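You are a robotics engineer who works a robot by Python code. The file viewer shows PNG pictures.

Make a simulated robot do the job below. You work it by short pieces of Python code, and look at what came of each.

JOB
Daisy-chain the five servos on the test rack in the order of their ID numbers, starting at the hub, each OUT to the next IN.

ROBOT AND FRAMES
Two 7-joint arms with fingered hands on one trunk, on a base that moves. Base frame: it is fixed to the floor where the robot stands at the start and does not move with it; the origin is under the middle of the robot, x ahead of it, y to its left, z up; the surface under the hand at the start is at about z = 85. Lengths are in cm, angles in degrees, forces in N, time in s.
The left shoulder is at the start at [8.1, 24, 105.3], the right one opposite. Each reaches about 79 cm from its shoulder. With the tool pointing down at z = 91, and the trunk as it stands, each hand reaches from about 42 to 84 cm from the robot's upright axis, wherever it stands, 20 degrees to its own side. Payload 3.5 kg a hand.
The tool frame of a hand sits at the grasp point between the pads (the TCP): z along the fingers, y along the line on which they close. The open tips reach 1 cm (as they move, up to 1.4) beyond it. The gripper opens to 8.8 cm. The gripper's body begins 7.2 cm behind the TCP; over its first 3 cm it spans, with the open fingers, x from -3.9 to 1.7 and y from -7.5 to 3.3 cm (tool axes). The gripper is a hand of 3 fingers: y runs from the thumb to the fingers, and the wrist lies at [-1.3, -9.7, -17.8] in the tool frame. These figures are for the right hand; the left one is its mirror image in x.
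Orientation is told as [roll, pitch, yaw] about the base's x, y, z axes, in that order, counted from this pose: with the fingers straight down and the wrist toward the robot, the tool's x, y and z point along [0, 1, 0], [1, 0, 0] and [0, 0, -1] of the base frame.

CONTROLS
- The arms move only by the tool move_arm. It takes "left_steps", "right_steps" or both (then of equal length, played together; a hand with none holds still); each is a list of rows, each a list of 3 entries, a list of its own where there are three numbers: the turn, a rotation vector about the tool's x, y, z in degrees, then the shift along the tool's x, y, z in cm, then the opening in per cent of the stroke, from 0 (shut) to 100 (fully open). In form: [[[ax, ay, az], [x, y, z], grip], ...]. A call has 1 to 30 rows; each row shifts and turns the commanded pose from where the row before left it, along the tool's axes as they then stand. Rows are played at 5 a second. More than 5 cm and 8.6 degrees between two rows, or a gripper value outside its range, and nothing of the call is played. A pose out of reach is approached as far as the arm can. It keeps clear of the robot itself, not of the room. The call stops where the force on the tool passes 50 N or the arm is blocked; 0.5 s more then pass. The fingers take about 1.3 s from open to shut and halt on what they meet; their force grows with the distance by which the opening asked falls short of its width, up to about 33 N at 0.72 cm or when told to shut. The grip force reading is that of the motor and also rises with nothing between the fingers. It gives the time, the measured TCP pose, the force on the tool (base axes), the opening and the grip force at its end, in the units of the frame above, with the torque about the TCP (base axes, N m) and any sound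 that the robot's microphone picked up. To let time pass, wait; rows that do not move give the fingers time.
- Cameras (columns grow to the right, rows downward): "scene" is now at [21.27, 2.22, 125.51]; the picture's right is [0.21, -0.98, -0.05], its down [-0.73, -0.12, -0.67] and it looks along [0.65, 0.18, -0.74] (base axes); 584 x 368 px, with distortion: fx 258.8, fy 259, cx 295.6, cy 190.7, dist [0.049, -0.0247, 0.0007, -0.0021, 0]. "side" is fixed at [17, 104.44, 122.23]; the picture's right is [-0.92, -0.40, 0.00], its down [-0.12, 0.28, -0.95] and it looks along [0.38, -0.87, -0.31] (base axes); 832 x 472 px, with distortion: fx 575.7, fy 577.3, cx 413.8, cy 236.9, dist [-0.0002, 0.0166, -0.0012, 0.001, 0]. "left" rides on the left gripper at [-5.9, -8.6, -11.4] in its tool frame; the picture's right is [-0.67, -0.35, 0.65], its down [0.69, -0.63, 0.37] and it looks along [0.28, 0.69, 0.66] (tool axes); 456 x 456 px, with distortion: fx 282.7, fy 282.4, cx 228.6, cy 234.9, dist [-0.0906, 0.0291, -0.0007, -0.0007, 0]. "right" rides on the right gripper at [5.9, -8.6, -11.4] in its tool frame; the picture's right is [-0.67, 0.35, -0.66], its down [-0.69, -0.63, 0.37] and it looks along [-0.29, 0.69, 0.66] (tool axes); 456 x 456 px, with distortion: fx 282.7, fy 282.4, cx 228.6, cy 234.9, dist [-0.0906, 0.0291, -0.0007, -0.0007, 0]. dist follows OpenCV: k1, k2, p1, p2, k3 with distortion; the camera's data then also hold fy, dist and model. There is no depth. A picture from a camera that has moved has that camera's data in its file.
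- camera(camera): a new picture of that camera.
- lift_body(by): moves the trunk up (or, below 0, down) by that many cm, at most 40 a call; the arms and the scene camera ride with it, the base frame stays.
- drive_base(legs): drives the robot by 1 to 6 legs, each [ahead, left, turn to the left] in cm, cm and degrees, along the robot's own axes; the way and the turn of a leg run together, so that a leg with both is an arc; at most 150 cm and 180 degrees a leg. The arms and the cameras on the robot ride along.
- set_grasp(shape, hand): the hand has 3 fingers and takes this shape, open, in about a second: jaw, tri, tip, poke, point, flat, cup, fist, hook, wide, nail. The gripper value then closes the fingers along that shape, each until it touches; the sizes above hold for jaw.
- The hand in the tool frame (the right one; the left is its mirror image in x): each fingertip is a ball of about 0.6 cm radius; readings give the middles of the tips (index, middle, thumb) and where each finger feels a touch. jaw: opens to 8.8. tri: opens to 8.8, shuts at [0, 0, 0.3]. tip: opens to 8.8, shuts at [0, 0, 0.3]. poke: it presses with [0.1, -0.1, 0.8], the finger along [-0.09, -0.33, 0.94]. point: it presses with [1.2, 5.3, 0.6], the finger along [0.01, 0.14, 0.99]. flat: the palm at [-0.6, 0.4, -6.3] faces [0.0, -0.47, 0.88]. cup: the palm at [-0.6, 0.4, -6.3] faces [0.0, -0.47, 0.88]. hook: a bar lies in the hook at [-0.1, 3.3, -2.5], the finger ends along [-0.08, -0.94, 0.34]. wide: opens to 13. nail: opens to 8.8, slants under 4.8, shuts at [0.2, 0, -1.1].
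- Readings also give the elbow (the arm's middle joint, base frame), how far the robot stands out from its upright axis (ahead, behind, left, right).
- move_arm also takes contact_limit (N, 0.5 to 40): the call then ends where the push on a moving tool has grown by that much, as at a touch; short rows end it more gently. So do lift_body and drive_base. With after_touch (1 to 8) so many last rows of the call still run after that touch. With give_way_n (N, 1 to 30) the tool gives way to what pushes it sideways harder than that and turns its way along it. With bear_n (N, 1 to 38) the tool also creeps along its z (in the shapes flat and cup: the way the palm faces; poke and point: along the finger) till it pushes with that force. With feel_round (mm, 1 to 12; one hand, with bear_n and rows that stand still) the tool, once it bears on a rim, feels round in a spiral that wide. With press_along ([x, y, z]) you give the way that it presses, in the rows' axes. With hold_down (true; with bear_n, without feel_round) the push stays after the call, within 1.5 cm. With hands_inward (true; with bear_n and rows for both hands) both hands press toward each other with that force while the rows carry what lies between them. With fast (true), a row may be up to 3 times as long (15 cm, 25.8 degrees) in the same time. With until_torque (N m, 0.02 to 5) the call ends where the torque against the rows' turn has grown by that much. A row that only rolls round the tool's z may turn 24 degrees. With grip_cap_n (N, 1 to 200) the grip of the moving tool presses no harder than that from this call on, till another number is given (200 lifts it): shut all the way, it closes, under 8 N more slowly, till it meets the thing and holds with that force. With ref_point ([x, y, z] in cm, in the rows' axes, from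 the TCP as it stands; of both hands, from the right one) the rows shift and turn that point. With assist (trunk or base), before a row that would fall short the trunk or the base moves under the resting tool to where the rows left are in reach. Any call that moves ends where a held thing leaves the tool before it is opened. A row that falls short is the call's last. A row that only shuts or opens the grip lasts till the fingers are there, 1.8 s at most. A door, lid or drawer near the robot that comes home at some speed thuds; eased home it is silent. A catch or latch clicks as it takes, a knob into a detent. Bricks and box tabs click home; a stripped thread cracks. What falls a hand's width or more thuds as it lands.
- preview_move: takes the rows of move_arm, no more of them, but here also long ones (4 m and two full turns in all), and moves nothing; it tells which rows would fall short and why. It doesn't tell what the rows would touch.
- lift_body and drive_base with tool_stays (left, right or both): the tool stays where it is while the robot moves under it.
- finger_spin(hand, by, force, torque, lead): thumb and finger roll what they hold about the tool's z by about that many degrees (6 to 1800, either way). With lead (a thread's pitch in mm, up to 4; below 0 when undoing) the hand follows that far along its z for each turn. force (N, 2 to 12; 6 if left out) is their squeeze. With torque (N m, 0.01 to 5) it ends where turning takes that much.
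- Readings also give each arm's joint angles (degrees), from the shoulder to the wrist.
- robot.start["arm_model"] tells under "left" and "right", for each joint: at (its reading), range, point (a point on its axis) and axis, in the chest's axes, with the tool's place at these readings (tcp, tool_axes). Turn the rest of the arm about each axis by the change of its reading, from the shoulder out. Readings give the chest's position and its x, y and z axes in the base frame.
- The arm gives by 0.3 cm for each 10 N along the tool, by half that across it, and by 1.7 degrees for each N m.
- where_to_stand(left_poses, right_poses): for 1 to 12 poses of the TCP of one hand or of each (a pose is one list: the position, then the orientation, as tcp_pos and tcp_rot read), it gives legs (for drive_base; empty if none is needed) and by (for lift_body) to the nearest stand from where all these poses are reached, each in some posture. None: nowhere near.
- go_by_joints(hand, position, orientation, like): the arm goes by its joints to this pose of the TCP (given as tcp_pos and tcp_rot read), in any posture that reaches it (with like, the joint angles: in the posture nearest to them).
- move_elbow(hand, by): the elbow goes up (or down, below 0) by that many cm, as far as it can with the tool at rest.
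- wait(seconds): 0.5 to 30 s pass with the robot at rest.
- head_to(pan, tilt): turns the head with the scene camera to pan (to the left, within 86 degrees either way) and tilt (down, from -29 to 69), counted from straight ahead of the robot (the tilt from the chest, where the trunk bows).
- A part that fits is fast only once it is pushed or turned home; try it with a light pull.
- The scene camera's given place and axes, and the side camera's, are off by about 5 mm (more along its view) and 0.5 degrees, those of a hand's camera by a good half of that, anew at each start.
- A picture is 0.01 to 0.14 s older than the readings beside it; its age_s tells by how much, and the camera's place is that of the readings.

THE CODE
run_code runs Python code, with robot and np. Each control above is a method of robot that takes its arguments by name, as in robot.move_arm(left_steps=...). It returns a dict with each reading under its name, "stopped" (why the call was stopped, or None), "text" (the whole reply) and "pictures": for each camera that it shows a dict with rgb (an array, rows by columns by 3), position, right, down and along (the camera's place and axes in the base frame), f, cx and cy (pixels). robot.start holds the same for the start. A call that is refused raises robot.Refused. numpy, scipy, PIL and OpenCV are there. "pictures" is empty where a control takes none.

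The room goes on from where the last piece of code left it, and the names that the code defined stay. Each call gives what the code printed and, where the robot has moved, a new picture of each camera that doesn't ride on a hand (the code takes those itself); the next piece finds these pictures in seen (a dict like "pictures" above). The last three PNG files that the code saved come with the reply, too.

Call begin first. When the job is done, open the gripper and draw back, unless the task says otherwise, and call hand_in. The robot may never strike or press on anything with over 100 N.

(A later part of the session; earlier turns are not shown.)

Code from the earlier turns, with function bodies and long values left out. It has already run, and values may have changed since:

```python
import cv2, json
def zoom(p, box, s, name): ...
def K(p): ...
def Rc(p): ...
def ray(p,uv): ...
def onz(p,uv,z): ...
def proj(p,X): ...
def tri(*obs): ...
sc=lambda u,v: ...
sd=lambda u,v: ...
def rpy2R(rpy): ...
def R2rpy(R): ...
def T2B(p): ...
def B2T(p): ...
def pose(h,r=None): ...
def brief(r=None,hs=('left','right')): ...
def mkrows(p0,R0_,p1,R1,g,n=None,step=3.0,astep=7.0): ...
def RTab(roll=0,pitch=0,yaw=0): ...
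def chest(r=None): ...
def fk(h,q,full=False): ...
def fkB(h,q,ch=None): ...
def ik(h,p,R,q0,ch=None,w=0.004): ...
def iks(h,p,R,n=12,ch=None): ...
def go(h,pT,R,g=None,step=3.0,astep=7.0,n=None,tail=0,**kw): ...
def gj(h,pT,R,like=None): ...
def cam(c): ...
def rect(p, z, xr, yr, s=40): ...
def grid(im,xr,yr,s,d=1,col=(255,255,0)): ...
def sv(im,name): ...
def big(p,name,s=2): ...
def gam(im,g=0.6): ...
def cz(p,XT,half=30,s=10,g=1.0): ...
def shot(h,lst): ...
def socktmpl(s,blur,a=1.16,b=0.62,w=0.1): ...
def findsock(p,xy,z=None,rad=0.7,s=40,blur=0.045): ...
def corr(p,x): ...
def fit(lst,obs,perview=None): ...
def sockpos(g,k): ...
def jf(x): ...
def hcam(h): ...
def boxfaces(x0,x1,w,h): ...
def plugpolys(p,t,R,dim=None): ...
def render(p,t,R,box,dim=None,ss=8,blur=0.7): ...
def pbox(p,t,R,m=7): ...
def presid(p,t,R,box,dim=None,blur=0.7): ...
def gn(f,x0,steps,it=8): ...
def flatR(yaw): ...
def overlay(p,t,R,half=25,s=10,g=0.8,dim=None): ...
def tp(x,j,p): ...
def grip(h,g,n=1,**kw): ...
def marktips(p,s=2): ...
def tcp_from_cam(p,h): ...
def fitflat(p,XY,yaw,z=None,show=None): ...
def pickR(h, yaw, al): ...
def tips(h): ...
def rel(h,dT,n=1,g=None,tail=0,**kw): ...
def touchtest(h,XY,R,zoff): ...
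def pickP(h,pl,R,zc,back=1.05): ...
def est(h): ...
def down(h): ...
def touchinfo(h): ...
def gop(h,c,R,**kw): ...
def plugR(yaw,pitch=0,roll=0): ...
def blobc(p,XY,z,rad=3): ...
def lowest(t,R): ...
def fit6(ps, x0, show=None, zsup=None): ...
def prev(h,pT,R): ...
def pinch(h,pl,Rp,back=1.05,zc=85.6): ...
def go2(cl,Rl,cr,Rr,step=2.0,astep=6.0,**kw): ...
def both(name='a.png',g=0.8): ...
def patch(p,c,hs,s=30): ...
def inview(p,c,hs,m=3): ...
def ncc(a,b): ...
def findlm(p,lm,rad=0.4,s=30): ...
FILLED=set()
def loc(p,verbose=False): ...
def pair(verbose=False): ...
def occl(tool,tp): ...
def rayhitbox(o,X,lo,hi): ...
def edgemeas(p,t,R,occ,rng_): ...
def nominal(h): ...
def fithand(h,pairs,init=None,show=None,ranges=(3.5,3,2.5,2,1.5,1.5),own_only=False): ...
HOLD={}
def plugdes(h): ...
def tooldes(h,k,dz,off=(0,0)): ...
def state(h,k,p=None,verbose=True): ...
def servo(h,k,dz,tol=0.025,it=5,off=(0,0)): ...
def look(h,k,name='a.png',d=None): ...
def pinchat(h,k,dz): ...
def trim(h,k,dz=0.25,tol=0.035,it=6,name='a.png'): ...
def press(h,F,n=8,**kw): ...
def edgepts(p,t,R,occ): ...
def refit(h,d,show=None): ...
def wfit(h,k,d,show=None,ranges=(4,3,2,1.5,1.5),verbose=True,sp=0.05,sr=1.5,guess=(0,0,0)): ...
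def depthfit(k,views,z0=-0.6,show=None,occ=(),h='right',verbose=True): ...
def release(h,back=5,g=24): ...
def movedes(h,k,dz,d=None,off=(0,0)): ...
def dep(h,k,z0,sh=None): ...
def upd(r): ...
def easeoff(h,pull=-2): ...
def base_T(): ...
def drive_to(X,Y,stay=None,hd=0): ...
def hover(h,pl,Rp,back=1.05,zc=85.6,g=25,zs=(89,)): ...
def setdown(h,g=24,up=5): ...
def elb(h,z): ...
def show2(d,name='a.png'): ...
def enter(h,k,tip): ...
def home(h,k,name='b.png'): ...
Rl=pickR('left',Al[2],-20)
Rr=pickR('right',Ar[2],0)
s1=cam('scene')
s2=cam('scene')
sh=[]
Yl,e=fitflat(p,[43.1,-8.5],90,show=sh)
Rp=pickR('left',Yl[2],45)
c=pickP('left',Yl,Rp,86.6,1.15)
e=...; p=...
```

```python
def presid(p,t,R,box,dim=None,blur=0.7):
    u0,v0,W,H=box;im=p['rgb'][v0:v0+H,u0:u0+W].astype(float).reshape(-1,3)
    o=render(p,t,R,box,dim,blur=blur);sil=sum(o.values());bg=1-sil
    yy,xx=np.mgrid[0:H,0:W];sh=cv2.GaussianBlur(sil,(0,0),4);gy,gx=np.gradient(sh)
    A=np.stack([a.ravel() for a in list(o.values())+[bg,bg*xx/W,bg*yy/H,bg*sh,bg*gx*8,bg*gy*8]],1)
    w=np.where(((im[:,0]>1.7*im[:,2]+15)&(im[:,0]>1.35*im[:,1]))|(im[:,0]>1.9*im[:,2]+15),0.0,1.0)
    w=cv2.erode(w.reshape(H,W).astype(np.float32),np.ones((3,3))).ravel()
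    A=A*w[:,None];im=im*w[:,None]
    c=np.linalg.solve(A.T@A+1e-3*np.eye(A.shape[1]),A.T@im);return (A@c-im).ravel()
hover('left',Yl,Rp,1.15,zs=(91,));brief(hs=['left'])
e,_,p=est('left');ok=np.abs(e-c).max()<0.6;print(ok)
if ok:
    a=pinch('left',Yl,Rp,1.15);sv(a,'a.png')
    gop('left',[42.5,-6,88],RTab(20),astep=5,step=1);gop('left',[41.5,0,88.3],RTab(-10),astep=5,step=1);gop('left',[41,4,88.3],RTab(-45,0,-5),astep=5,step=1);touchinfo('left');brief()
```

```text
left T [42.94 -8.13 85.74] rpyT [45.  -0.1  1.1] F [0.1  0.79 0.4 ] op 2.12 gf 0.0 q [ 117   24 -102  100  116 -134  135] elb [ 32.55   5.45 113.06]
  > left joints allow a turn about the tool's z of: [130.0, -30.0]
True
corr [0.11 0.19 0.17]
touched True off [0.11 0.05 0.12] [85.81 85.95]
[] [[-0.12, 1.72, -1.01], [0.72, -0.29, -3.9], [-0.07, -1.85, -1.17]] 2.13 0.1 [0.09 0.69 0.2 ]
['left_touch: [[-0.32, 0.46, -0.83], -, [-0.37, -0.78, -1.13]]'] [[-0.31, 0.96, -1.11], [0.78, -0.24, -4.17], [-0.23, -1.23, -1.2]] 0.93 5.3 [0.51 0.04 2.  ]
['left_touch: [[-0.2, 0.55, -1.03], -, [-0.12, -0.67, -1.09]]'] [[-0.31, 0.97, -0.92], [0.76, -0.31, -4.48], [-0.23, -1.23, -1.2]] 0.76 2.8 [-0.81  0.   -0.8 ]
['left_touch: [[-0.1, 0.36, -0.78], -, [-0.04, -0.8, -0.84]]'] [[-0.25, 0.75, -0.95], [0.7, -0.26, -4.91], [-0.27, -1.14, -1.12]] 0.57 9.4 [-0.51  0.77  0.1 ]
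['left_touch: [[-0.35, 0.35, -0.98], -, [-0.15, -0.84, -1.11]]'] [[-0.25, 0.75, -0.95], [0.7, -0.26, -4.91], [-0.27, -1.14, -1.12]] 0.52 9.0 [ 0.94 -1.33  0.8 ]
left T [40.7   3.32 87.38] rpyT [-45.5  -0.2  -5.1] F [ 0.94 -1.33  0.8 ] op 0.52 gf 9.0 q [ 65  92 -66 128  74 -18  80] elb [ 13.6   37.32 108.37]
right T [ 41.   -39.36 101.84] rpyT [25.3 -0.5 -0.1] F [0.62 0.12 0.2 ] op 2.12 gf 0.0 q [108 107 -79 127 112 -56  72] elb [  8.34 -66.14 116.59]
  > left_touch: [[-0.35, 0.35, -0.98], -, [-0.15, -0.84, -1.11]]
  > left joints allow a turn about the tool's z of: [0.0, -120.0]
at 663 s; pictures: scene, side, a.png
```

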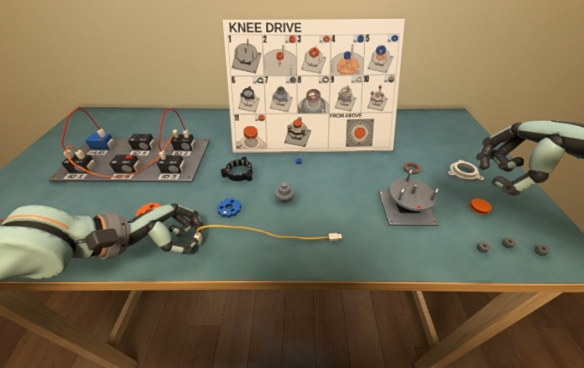

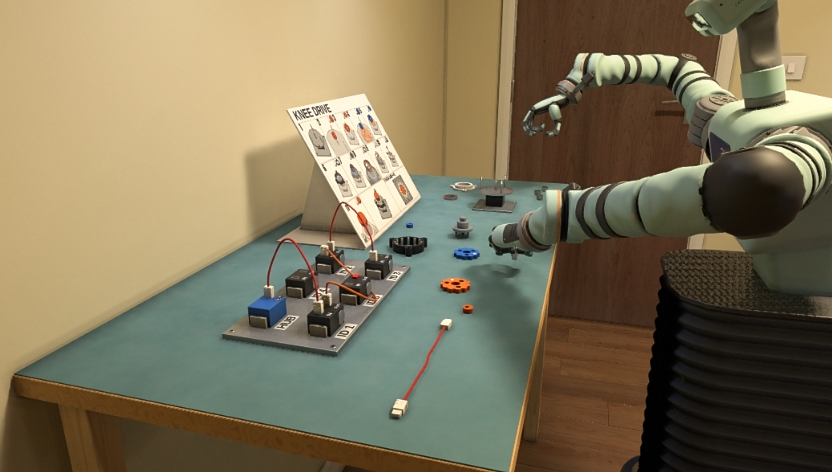

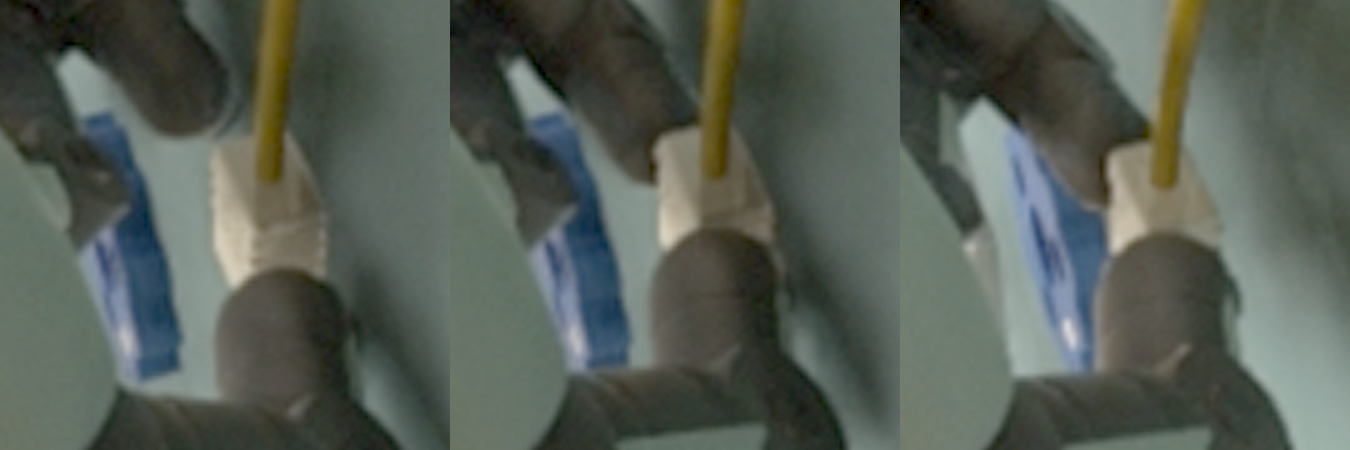

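```python
g0=B2T(onz(seen['scene'],(335,237),85.5));print(g0)
gop('right',[41,-28,98],RTab(5));gop('right',[g0[0]-1.2,g0[1]-3.5,90.5],RTab(0));upd(robot.wait(seconds=0.5));p=hcam('right');sh=[]
x,e=fit6([p],np.r_[blobc(p,g0[:2],85.7)+[0,-.5],85.36,-90,0,0],sh);print(x,e)
Yr,e=fitflat(p,x[:2],x[3]);print(Yr,e);sv(np.hstack(sh),'b.png')
Rr=pickR('right',Yr[2],45);c=pickP('right',Yr,Rr,86.6,1.15);prev('right',c+[0,0,3],Rr)
if abs(x[4])<6 and abs(x[5])<8 and e<9:
    go('right',pickP('right',Yr,Rr,91,1.15)+[0,-1,0],Rr,astep=6)
    hover('right',Yr,Rr,1.2,zs=());brief()
    e,_,p=est('right');ok=np.abs(e-c).max()<0.6;print(ok)
    if ok: a=pinch('right',Yr,Rr,1.2);sv(a,'a.png')
```

```text
[ 42.77 -21.71  85.5 ]
[ 42.87 -21.33  85.39 -83.26   2.06   1.11] 5.9
[ 42.89 -21.34 -84.61] 6.0
every row is in reach
right fingertips at the last pose, as now bent (base frame): [[46.5, -14.3, 89.6], [44.3, -13.3, 92.3], [43.2, -14.9, 89.7]]
left T [40.83  3.43 87.33] rpyT [-45.6  -0.1  -5. ] F [-0.21 -0.88 -0.1 ] op 0.52 gf 9.0 q [ 65  92 -66 127  74 -18  81] elb [ 13.56  37.63 108.66]
right T [ 42.82 -20.86  86.15] rpyT [-44.8  -0.2   5.5] F [ 0.13 -0.52 -0.3 ] op 2.16 gf 0.0 q [ 124   24 -110  106  108 -120  127] elb [ 31.75 -33.52 116.4 ]
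  > left_touch: [[-0.4, 0.37, -1.02], -, [-0.17, -0.85, -1.12]]
  > right joints allow a turn about the tool's z of: [30.0, -130.0]
True
corr [-0.07 -0.16 -0.02]
touched True off [-0.11 -0.15  0.02] [85.69 85.83]
['right_touch: [-, -, [0.59, -1.41, -0.46]]'] [[0.24, 1.64, -1.04], [-0.72, -0.32, -3.86], [0.15, -1.82, -1.17]] 2.21 0.1 [-0.16  0.32  0.3 ]
['right_touch: [[0.3, 0.47, -0.93], -, [0.19, -0.72, -1.08]]'] [[0.26, 0.89, -1.08], [-0.71, -0.24, -4.09], [0.19, -1.31, -1.33]] 0.98 3.1 [ 0.52 -1.48  1.5 ]
['right_touch: [[0.18, 0.43, -1.01], -, [0.17, -0.77, -1.16]]'] [[0.32, 0.88, -1.05], [-0.68, -0.27, -4.5], [0.1, -1.34, -1.18]] 0.79 2.8 [-0.31 -0.06  1.1 ]
['right_touch: [[0.15, 0.33, -0.76], -, [0.01, -0.81, -0.9]]'] [[0.23, 0.81, -0.92], [-0.68, -0.23, -4.97], [0.09, -1.26, -1.07]] 0.63 8.6 [-0.14 -0.28 -0.3 ]
at 679 s; pictures: scene, side, b.png, a.png
```

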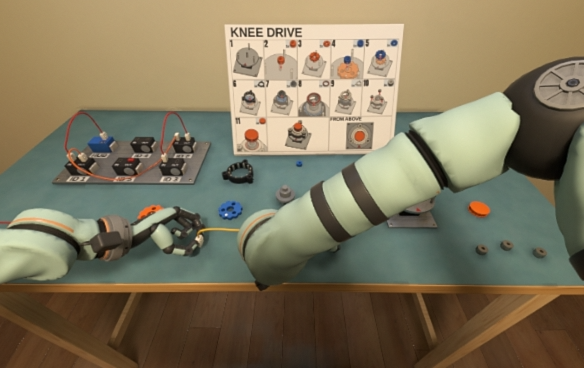

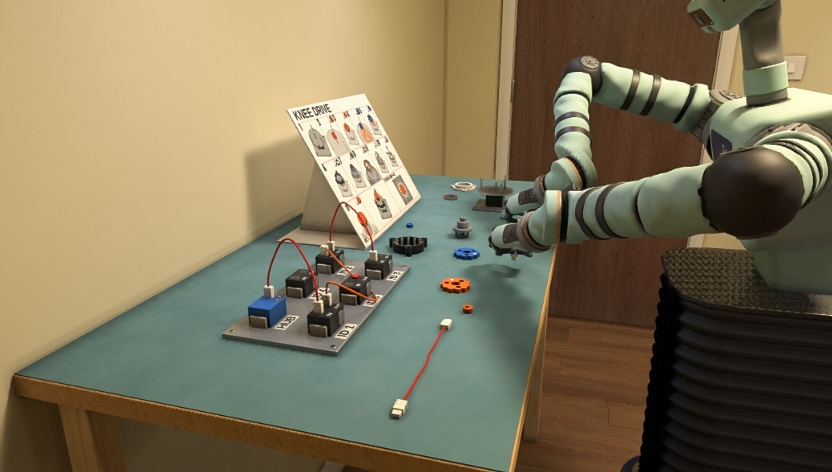

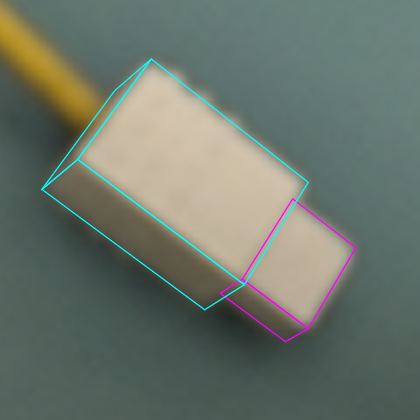

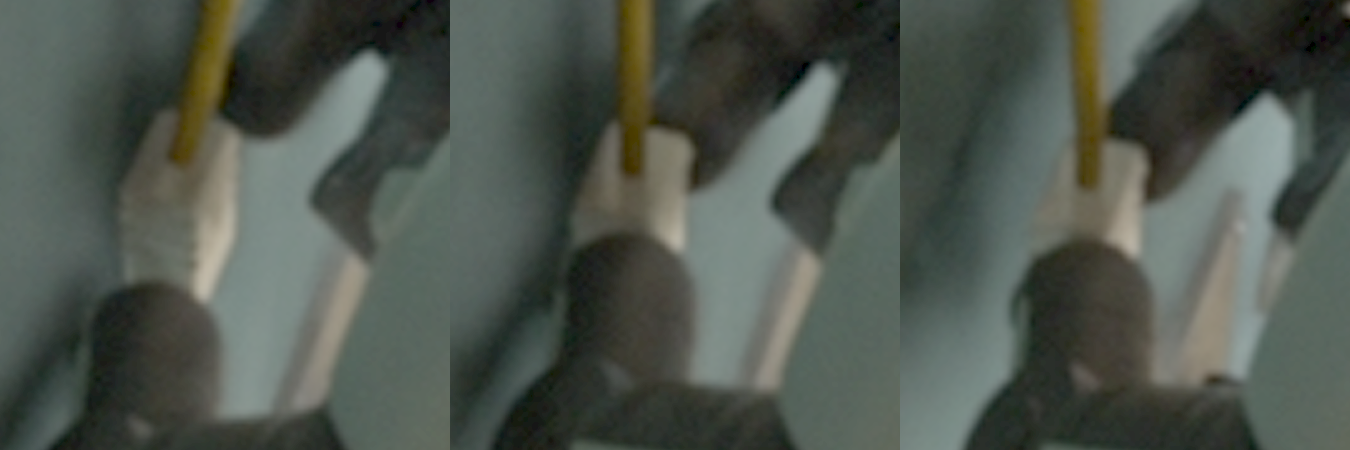

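```python
go2([41,1,91],RTab(-45),[42.5,-20,91],RTab(0))
go2([42,-6,99],RTab(-45),[42,-21,99],RTab(45));touchinfo('left');touchinfo('right')
drive_to(-6,20);drive_to(2,20);elb('left',106);elb('right',108);brief()
go2([60,22.5,96],RTab(-45),[60,12,95],RTab(45));d0=pair(True);show2(d0)
```

```text
['left_touch: [[-0.2, 0.44, -1.06], -, [-0.22, -0.79, -1.09]]'] [[-0.25, 0.75, -0.95], [0.7, -0.26, -4.91], [-0.18, -1.15, -1.21]] 0.52 8.6 [ 0.1  -0.82 -0.4 ]
['right_touch: [[0.22, 0.43, -1.08], -, [0.22, -0.81, -1.05]]'] [[0.23, 0.81, -0.92], [-0.68, -0.23, -4.97], [0.19, -1.07, -1.27]] 0.58 9.6 [-0.42 -0.15  0.1 ]
base (array([-6.13, 19.8 ]), np.float64(0.20209605920154505)) None
base (array([ 1.93, 19.58]), np.float64(0.0020960592015448754)) None
left T [51.78 27.82 98.1 ] rpyT [-45.2   0.    0. ] F [ 0.1  -0.01 -0.1 ] op 0.53 gf 9.0 q [ 80  78 -55 132  75 -53 117] elb [ 30.52  67.72 108.7 ]
right T [51.73 14.12 98.17] rpyT [45.1  0.2  0.2] F [ 0.01 -0.71 -0.2 ] op 0.58 gf 9.1 q [ 93  77 -70 132  70 -50 124] elb [ 31.93 -26.42 111.77]
  > left_touch: [[-0.27, 0.42, -0.98], -, [-0.18, -0.81, -1.02]]
  > right_touch: [[0.3, 0.35, -1.06], -, [0.21, -0.78, -1.0]]
loc 9 [ 0.07  0.05 -0.06 -0.02  0.04 -0.01] rms px 0.06
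loc 7 [ 0.01 -0.01 -0.05 -0.02  0.15 -0.03] rms px 0.10
at 691 s; pictures: scene, side, a.png
```

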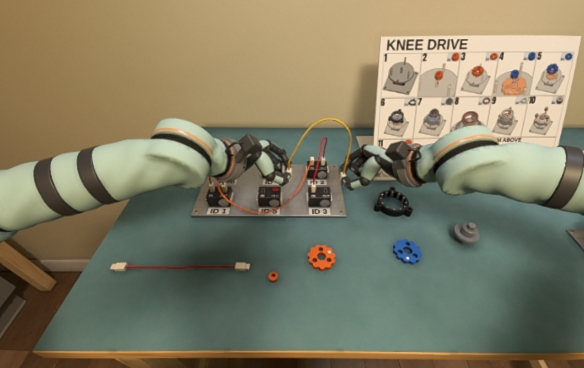

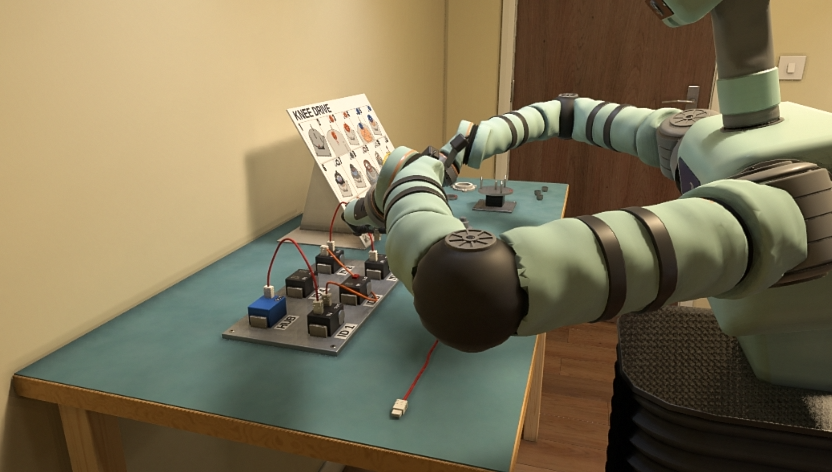

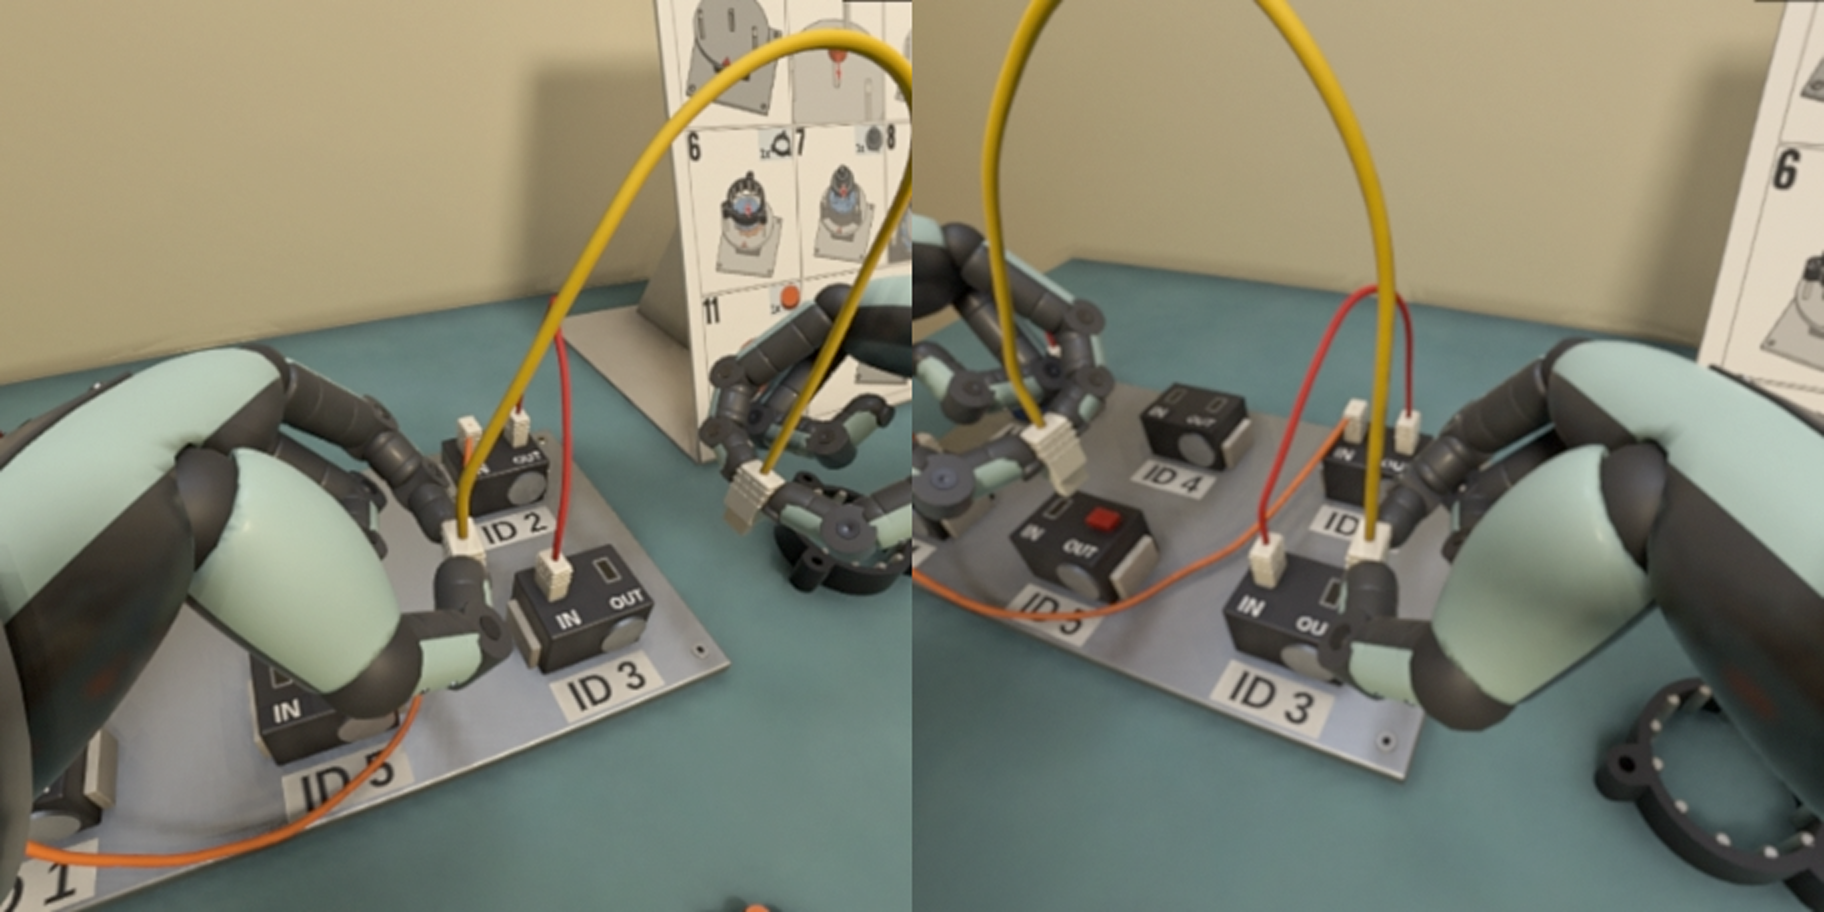

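```python
go2([62,22.5,94.5],RTab(-45),[61,13.5,93],RTab(45));d1=pair(True)
go2([60.5,22,93.5],RTab(-45),[62.6,14.2,91.7],RTab(45));d2=pair(True)
rows=[]
for h in('left','right'):
    sh=[];HOLD[h]=fithand(h,[d0,d1,d2],show=sh);rows.append(np.hstack(sh))
sv(np.vstack(rows),'b.png')
movedes('right','3_o',0.35,d2)
tip,rot,d=trim('right','3_o',tol=0.045,it=5,name='c.png')
if np.abs(tip[:2]).max()<0.08:
    t=enter('right','3_o',tip)
```

```text
loc 9 [0.02 0.04 0.04 0.01 0.08 0.03] rms px 0.06
loc 7 [ 0.03  0.01  0.01 -0.08  0.06  0.04] rms px 0.04
loc 7 [-0.07  0.02 -0.03 -0.13  0.01 -0.03] rms px 0.07
loc 6 [ 0.04 -0.03  0.06 -0.05  0.06  0.01] rms px 0.05
left in hand: tip [0.95 0.05 0.47] rot vs nominal (about n,w,u) [ 6.05 -2.6  -1.87] pinch in plug [-1.28  0.22  0.24] res 0.35 shifts [ 0.01 -0.    0.    0.01  0.   -0.    0.   -0.05  0.02]
right in hand: tip [-0.94  0.06  0.47] rot vs nominal (about n,w,u) [-8.41 -0.6   3.18] pinch in plug [-1.16 -0.22  0.26] res 0.17 shifts [-0.    0.01 -0.01 -0.    0.   -0.   -0.01  0.   -0.  ]
  wfit tip [0.049, 0.025, 0.447] rot [ 1.43  1.2  -2.33] nlm 9 7 x [-0.01 -0.   -0.01  2.44  1.35 -1.23  0.01 -0.01  0.  ] npts [41, 127]
  wfit tip [0.075, 0.113, 0.344] rot [ 2.88 -2.01 -3.  ] nlm 9 7 x [-0.03  0.06  0.05  3.13  2.78  2.07  0.01  0.01  0.  ] npts [32, 124]
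  wfit tip [0.002, 0.032, 0.295] rot [ 3.49 -2.26 -3.14] nlm 9 7 x [-0.03  0.08  0.06  3.27  3.41  2.28  0.01  0.    0.  ] npts [32, 131]
touched True [0.92 0.08 0.1 ]
press 5 F [-1.05 -1.08  3.2 ] gf 20.1 None []
  wfit tip [-0.109, -0.058, -0.104] rot [ 2.92  2.7  -8.79] nlm 9 7 x [ 0.01  0.06  0.07  8.94  2.84 -2.76 -0.   -0.02  0.  ] npts [50, 114]
  right 3_o tip off [-0.052, -0.211, -0.226] rot [ 0.08 -0.07  0.14] nlm 9 F [-0.3   0.04  3.7 ]
at 702 s; pictures: scene, side, b.png, c.png, a.png
```

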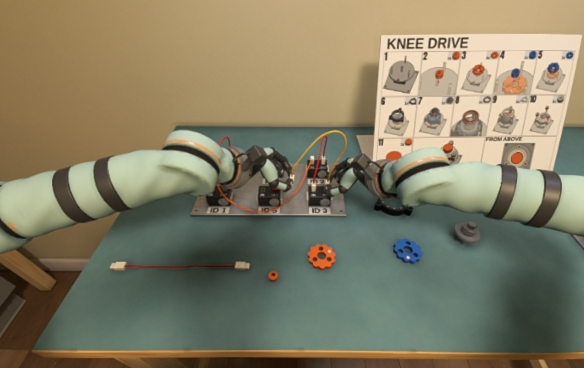

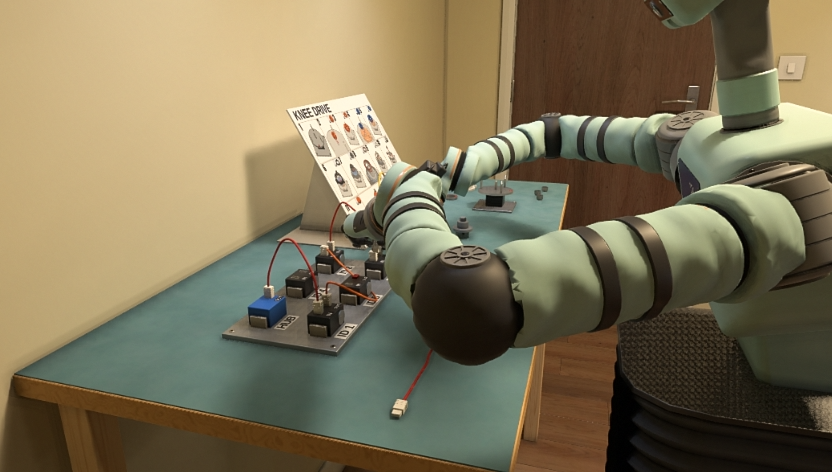

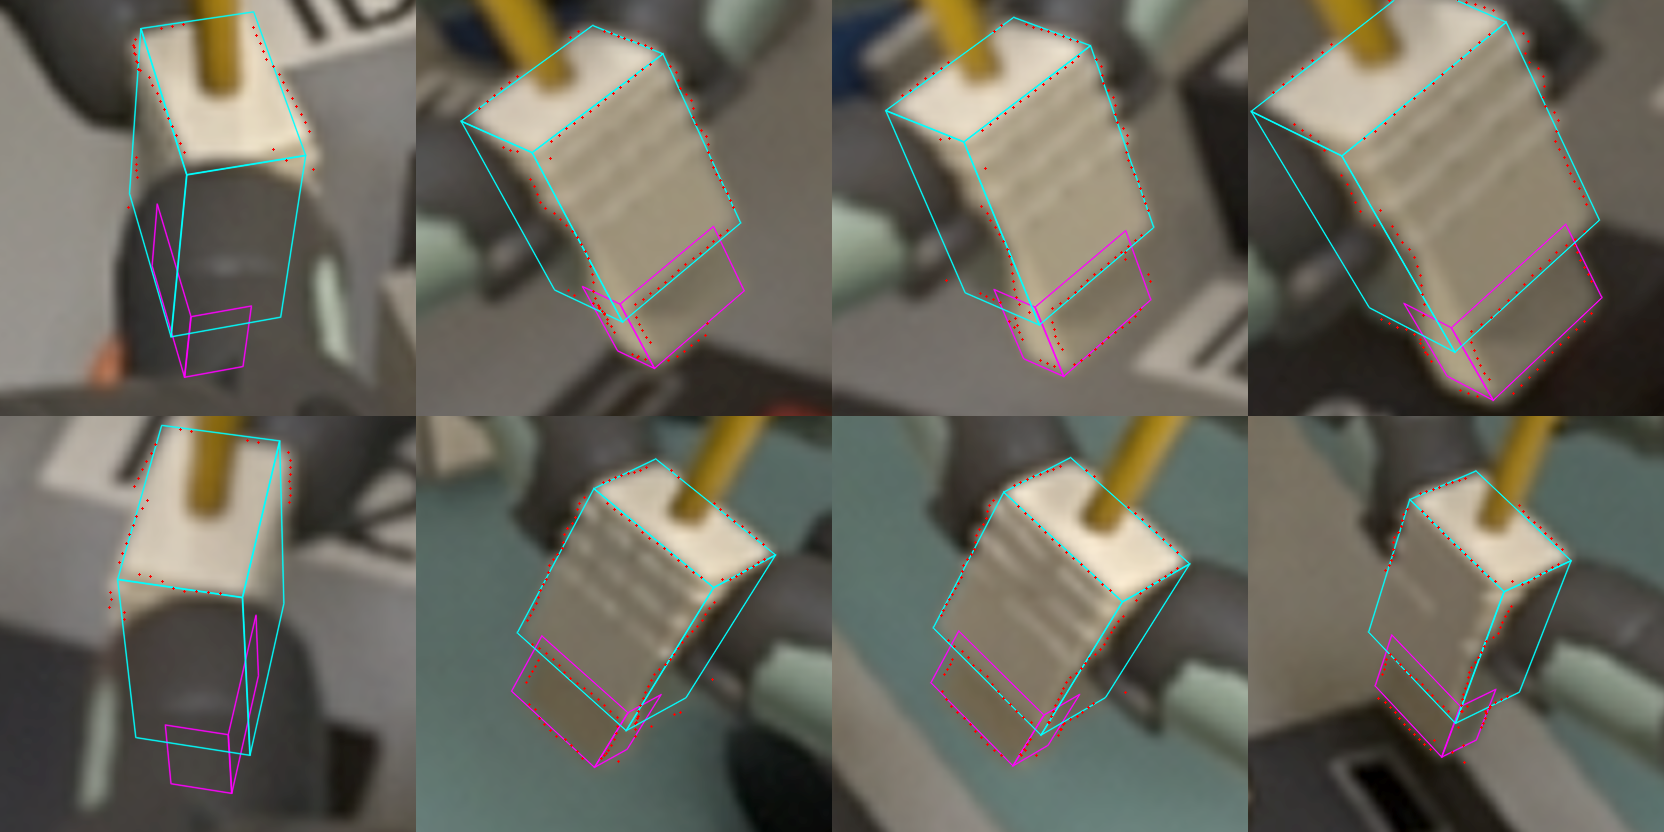

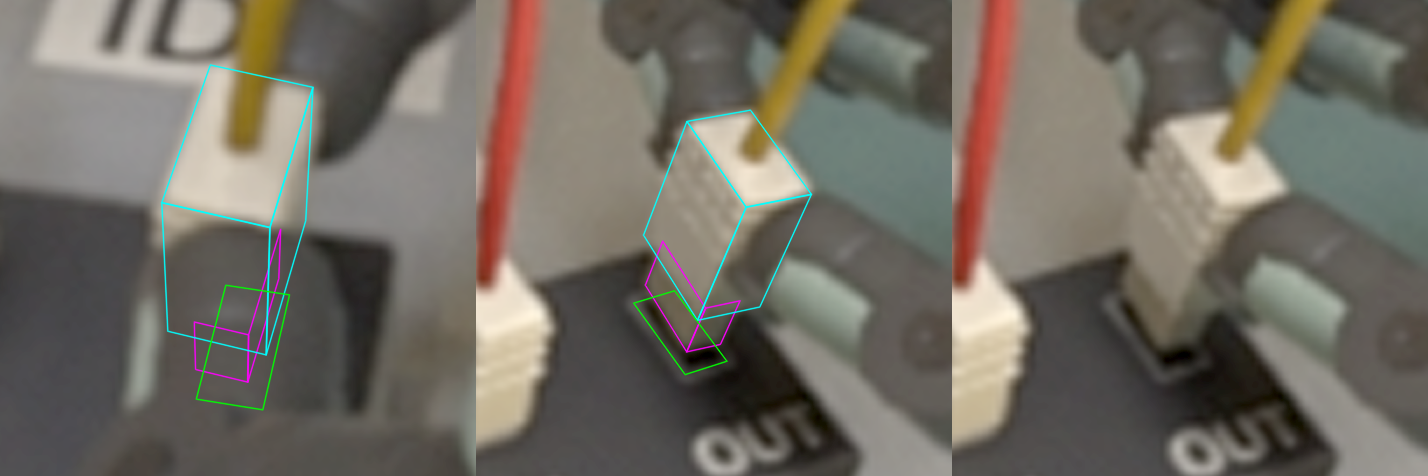

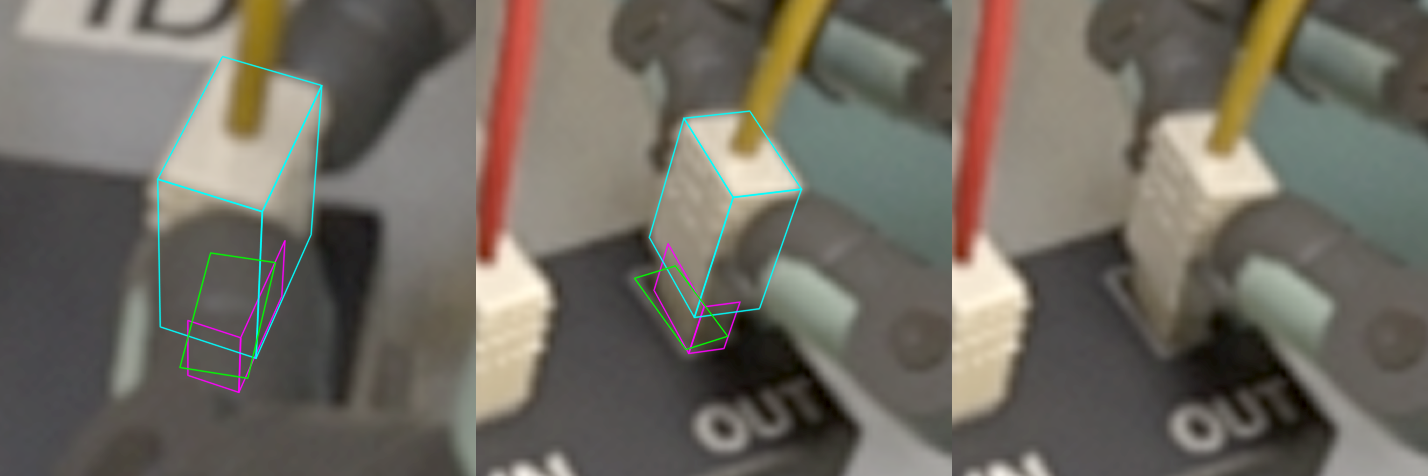

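```python
rel('right',[0,0.1,0.9],n=3);touchinfo('right');d1=pair()
gop('left',[63,22,93.5],RTab(-45));d2=pair()
sh=[];HOLD['right']=fithand('right',[d1,d2],init=HOLD['right'],show=sh,ranges=(3,2.5,2,1.5,1.5));sv(np.hstack(sh),'b.png')
gop('left',[61,22,93.5],RTab(-45))
movedes('right','3_o',0.35,d2)
tip,rot,d=trim('right','3_o',tol=0.045,it=5,name='c.png');touchinfo('right')
if np.abs(tip[:2]).max()<0.08 and np.abs(rot).max()<3.5:
    t=enter('right','3_o',tip)
```

```text
['right_touch: [[0.23, 0.43, -0.74], -, [0.03, -0.81, -1.01]]'] [[0.3, 0.77, -0.93], [-0.69, -0.23, -4.92], [0.14, -1.23, -1.16]] 0.59 8.9 [-0.2   0.83 -0.3 ]
right in hand: tip [-0.89  0.02  0.51] rot vs nominal (about n,w,u) [-5.83  1.78  2.64] pinch in plug [-1.19 -0.19  0.23] res 0.22 shifts [ 0.    0.    0.    0.    0.01 -0.  ]
  wfit tip [0.057, 0.081, 0.348] rot [ 0.44  1.07 -1.8 ] nlm 8 7 x [ 0.    0.05 -0.01  1.69  0.33 -1.11  0.   -0.01  0.01] npts [35, 122]
  wfit tip [-0.003, 0.057, 0.28] rot [ 0.4   0.75 -1.82] nlm 8 7 x [ 0.    0.05 -0.01  1.73  0.24 -0.79  0.   -0.01  0.01] npts [34, 116]
  wfit tip [-0.005, 0.057, 0.28] rot [ 0.38  0.71 -2.04] nlm 8 7 x [ 0.    0.04 -0.01  1.96  0.23 -0.75  0.   -0.01  0.01] npts [35, 124]
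  wfit tip [-0.007, 0.056, 0.28] rot [ 0.38  0.81 -1.94] nlm 8 7 x [ 0.    0.05 -0.01  1.86  0.22 -0.86  0.   -0.01  0.01] npts [35, 122]
  wfit tip [0.015, -0.042, 0.222] rot [ 0.72  0.68 -1.23] nlm 8 7 x [-0.    0.05 -0.01  1.12  0.62 -0.74  0.01 -0.01  0.01] npts [35, 127]
['right_touch: [[0.21, 0.49, -0.99], -, [0.12, -0.85, -0.86]]'] [[0.3, 0.77, -0.93], [-0.74, -0.16, -4.89], [0.18, -1.15, -1.01]] 0.58 8.9 [0.25 0.37 0.4 ]
touched True [-1.18  1.06  0.1 ]
press 5 F [ 1.72 -0.72  5.8 ] gf 19.5 None []
  wfit tip [0.001, -0.085, -0.233] rot [ 3.47  1.35 -3.39] nlm 8 7 x [-0.01 -0.    0.02  3.35  3.33 -1.52  0.   -0.01 -0.  ] npts [44, 104]
  right 3_o tip off [0.056, -0.185, -0.308] rot [ 0.14 -0.17 -0.06] nlm 8 F [2.81 0.65 6.6 ]
at 715 s; pictures: scene, side, b.png, c.png, a.png
```

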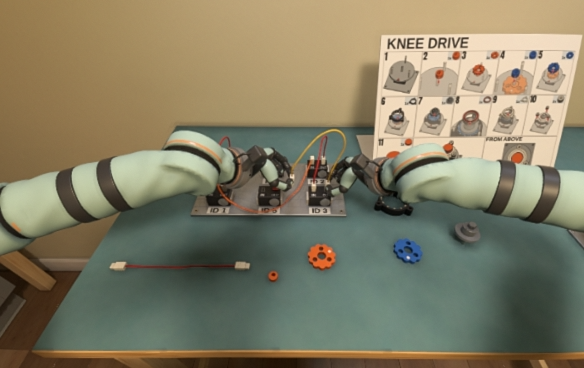

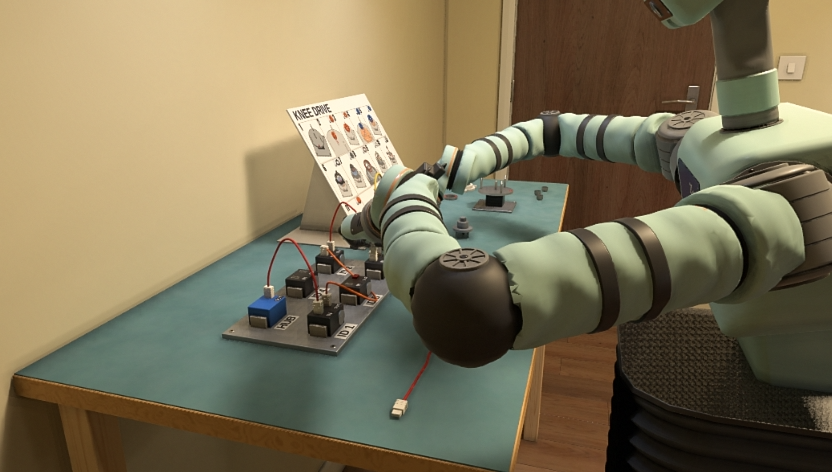

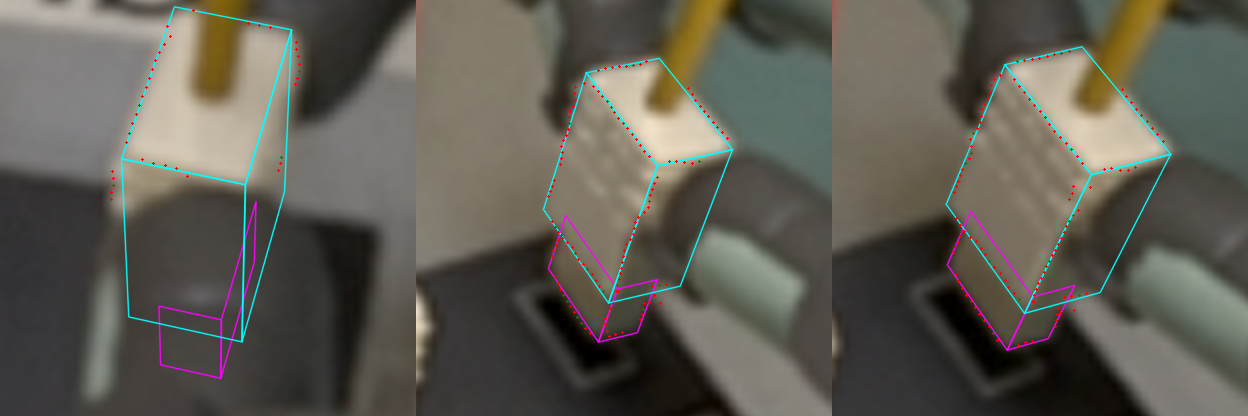

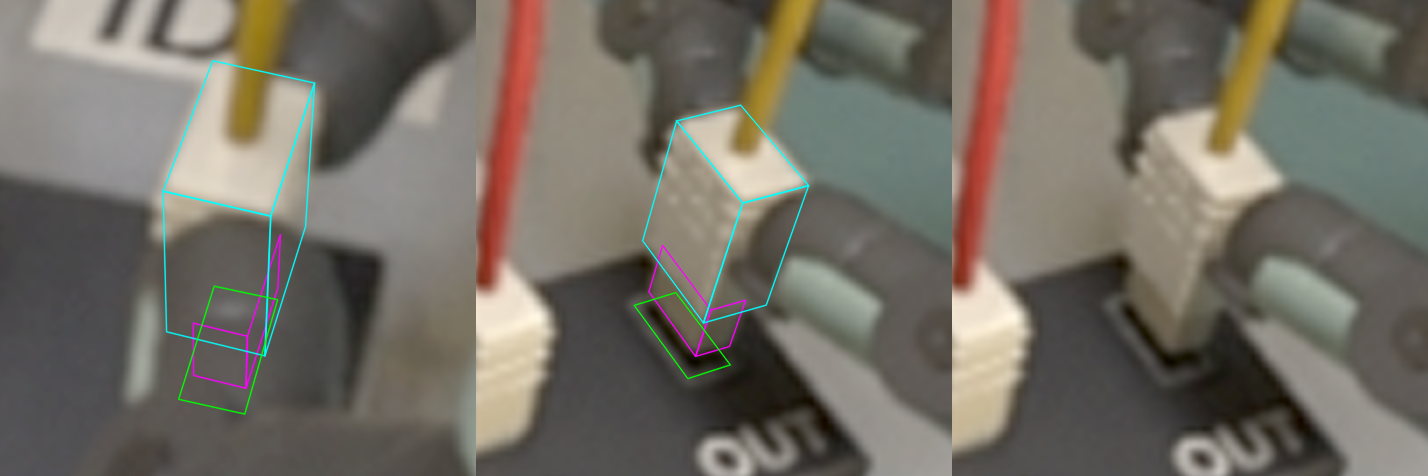

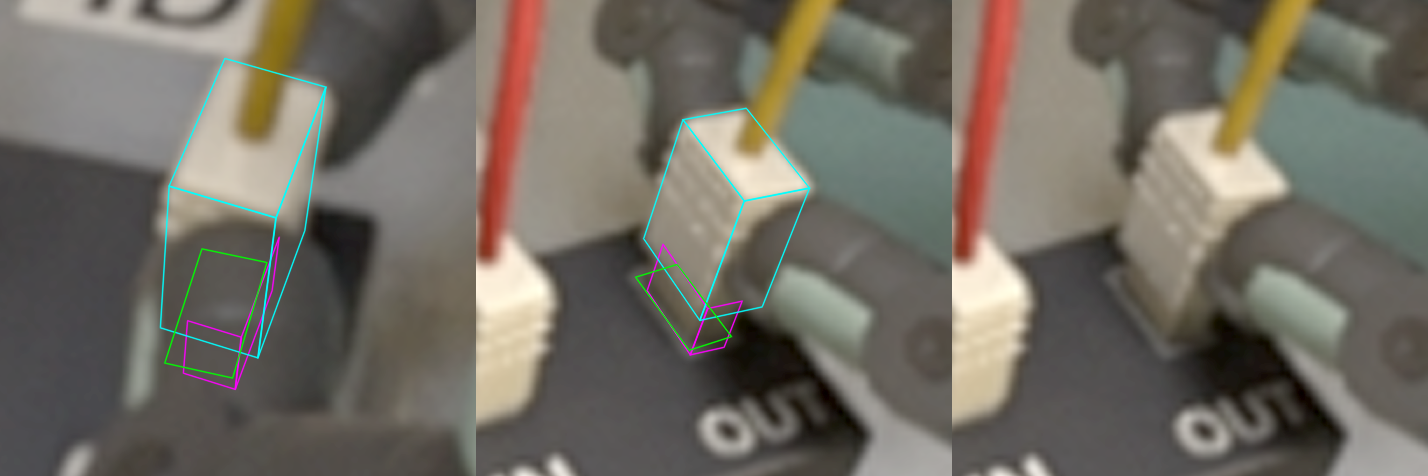

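```python
rel('right',[0.02,0.13,0]);home('right','3_o')
```

```text
press 10 F [ 0.55 -1.99  8.6 ] gf 20.2 None []
  right 3_o tip off [0.075, -0.129, -0.428] rot [ 0.11 -0.18 -0.07] nlm 8 F [ 0.75 -2.82  8.1 ]
  depth 3_o -0.309 [-0.   -0.02 -0.31  3.38  1.97 -2.17] [7, 8]
   [719.9 s] heard: snap
press 16 F [ 1.47 -1.1  17.4 ] gf 20.3 None ['heard: snap']
  right 3_o tip off [0.057, -0.103, -1.298] rot [ 0.3  -0.35 -0.05] nlm 8 F [ 0.14 -2.84 16.2 ]
  depth 3_o -0.777 [ 0.   -0.   -0.78  7.34  1.77 -1.15] [6, 8]
press 18 F [ 1.76 -1.23 16.3 ] gf 19.9 None []
  right 3_o tip off [0.067, -0.073, -1.359] rot [ 0.31 -0.46 -0.05] nlm 8 F [ 1.16 -2.77 17.2 ]
  depth 3_o -0.790 [-0.   -0.   -0.79  7.77  1.62 -0.42] [7, 8]
['right_touch: [[-0.02, 0.52, -0.67], -, [0.19, -0.96, -0.74]]'] [[0.42, 0.68, -1.04], [-0.74, -0.16, -4.89], [0.27, -1.31, -1.25]] 0.81 20.1 [ 1.16 -2.77 17.2 ]
at 723 s; pictures: scene, side, b.png
```

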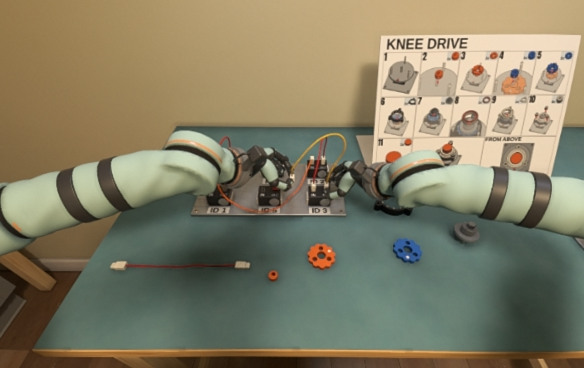

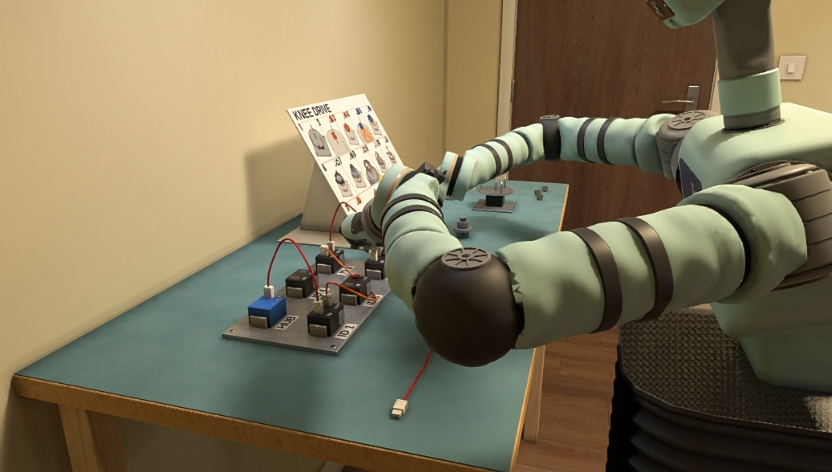

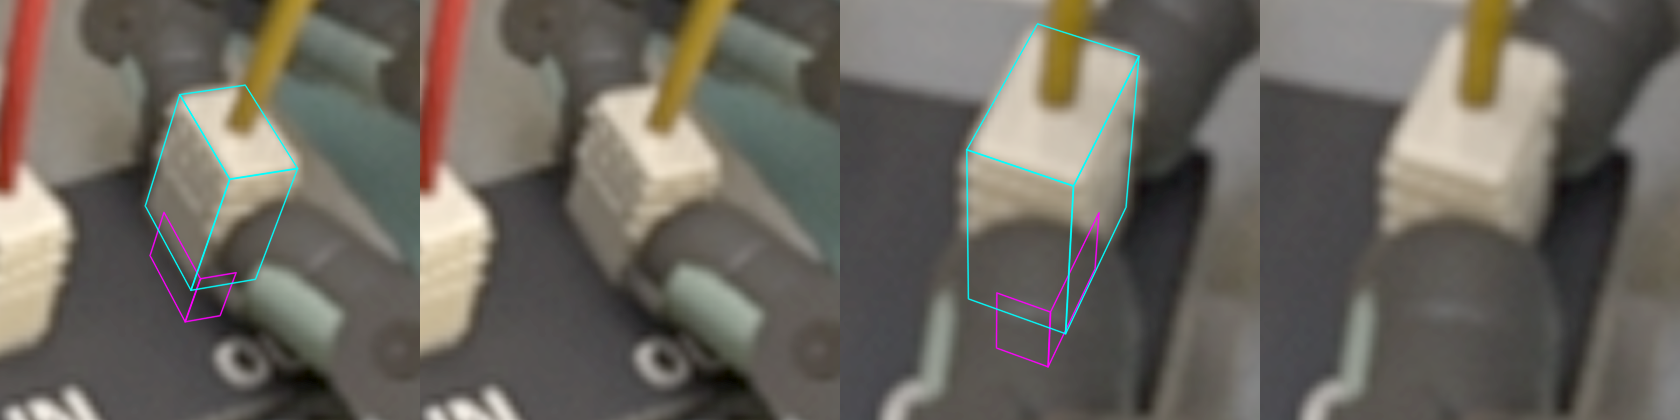

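```python
easeoff('right');release('right',back=4);FILLED.add('3_o')
d=pair();depthfit('3_o',[d['left'],d['right']],-0.75)
go2([63,26,95],RTab(-45),[56,12,96],RTab(45));gop('right',[57,19,95],RTab(45));d1=pair(True)
drive_to(3,25,'both')
cl,Rl=pinchat('left','4_i',4.5);gop('left',cl,Rl,step=1.5);gop('right',[60,22,95],RTab(35));d2=pair(True);brief()
sh=[];HOLD['left']=fithand('left',[d1,d2],init=HOLD['left'],show=sh,ranges=(2.5,2,1.5,1.5));sv(np.hstack(sh),'b.png');show2(d2)
```

```text
ease [ 1.09 -0.24  9.57]
   ease [-0.29  0.14  2.73]
   ease [-0.5   0.61 -0.28]
   ease [-0.52  0.07 -1.69]
   ease [ 0.38 -1.08 -2.22]
[] [[0.21, 1.72, -1.03], [-0.71, -0.27, -3.98], [0.2, -1.66, -1.18]] 2.13 0.0 [-0.22 -0.17 -0.3 ]
  depth 3_o -0.746 [ 0.   -0.   -0.75  4.45  0.02 -2.27] [8, 9]
loc 9 [ 0.1   0.08  0.09 -0.05 -0.04 -0.01] rms px 0.05
loc 4 [ 0.08  0.08 -0.03 -0.05  0.01 -0.04] rms px 0.04
base (array([ 3.41, 25.54]), np.float64(0.20209605920154505)) None
loc 10 [-0.06  0.06 -0.07 -0.02  0.01 -0.03] rms px 0.07
loc 12 [ 0.02 -0.   -0.01 -0.02 -0.01  0.1 ] rms px 0.06
left T [71.68 27.42 94.22] rpyT [-47.3   2.    5.8] F [ 0.41  0.05 -0.3 ] op 0.55 gf 8.7 q [ 86  47 -60  84  78 -49  96] elb [ 41.14  61.38 103.52]
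right T [59.82 22.45 93.81] rpyT [34.7  0.2  0. ] F [0.26 0.47 0.  ] op 2.15 gf 0.0 q [ 96  62 -75 114  73 -57 116] elb [ 38.83 -15.06 110.15]
  > left_touch: [[-0.34, 0.48, -0.95], -, [-0.32, -0.77, -1.11]]
left in hand: tip [0.99 0.07 0.48] rot vs nominal (about n,w,u) [ 8.33 -2.83 -1.95] pinch in plug [-1.3   0.18  0.26] res 0.24 shifts [-0.01  0.   -0.02  0.03 -0.02  0.02]
at 740 s; pictures: scene, side, b.png, a.png
```

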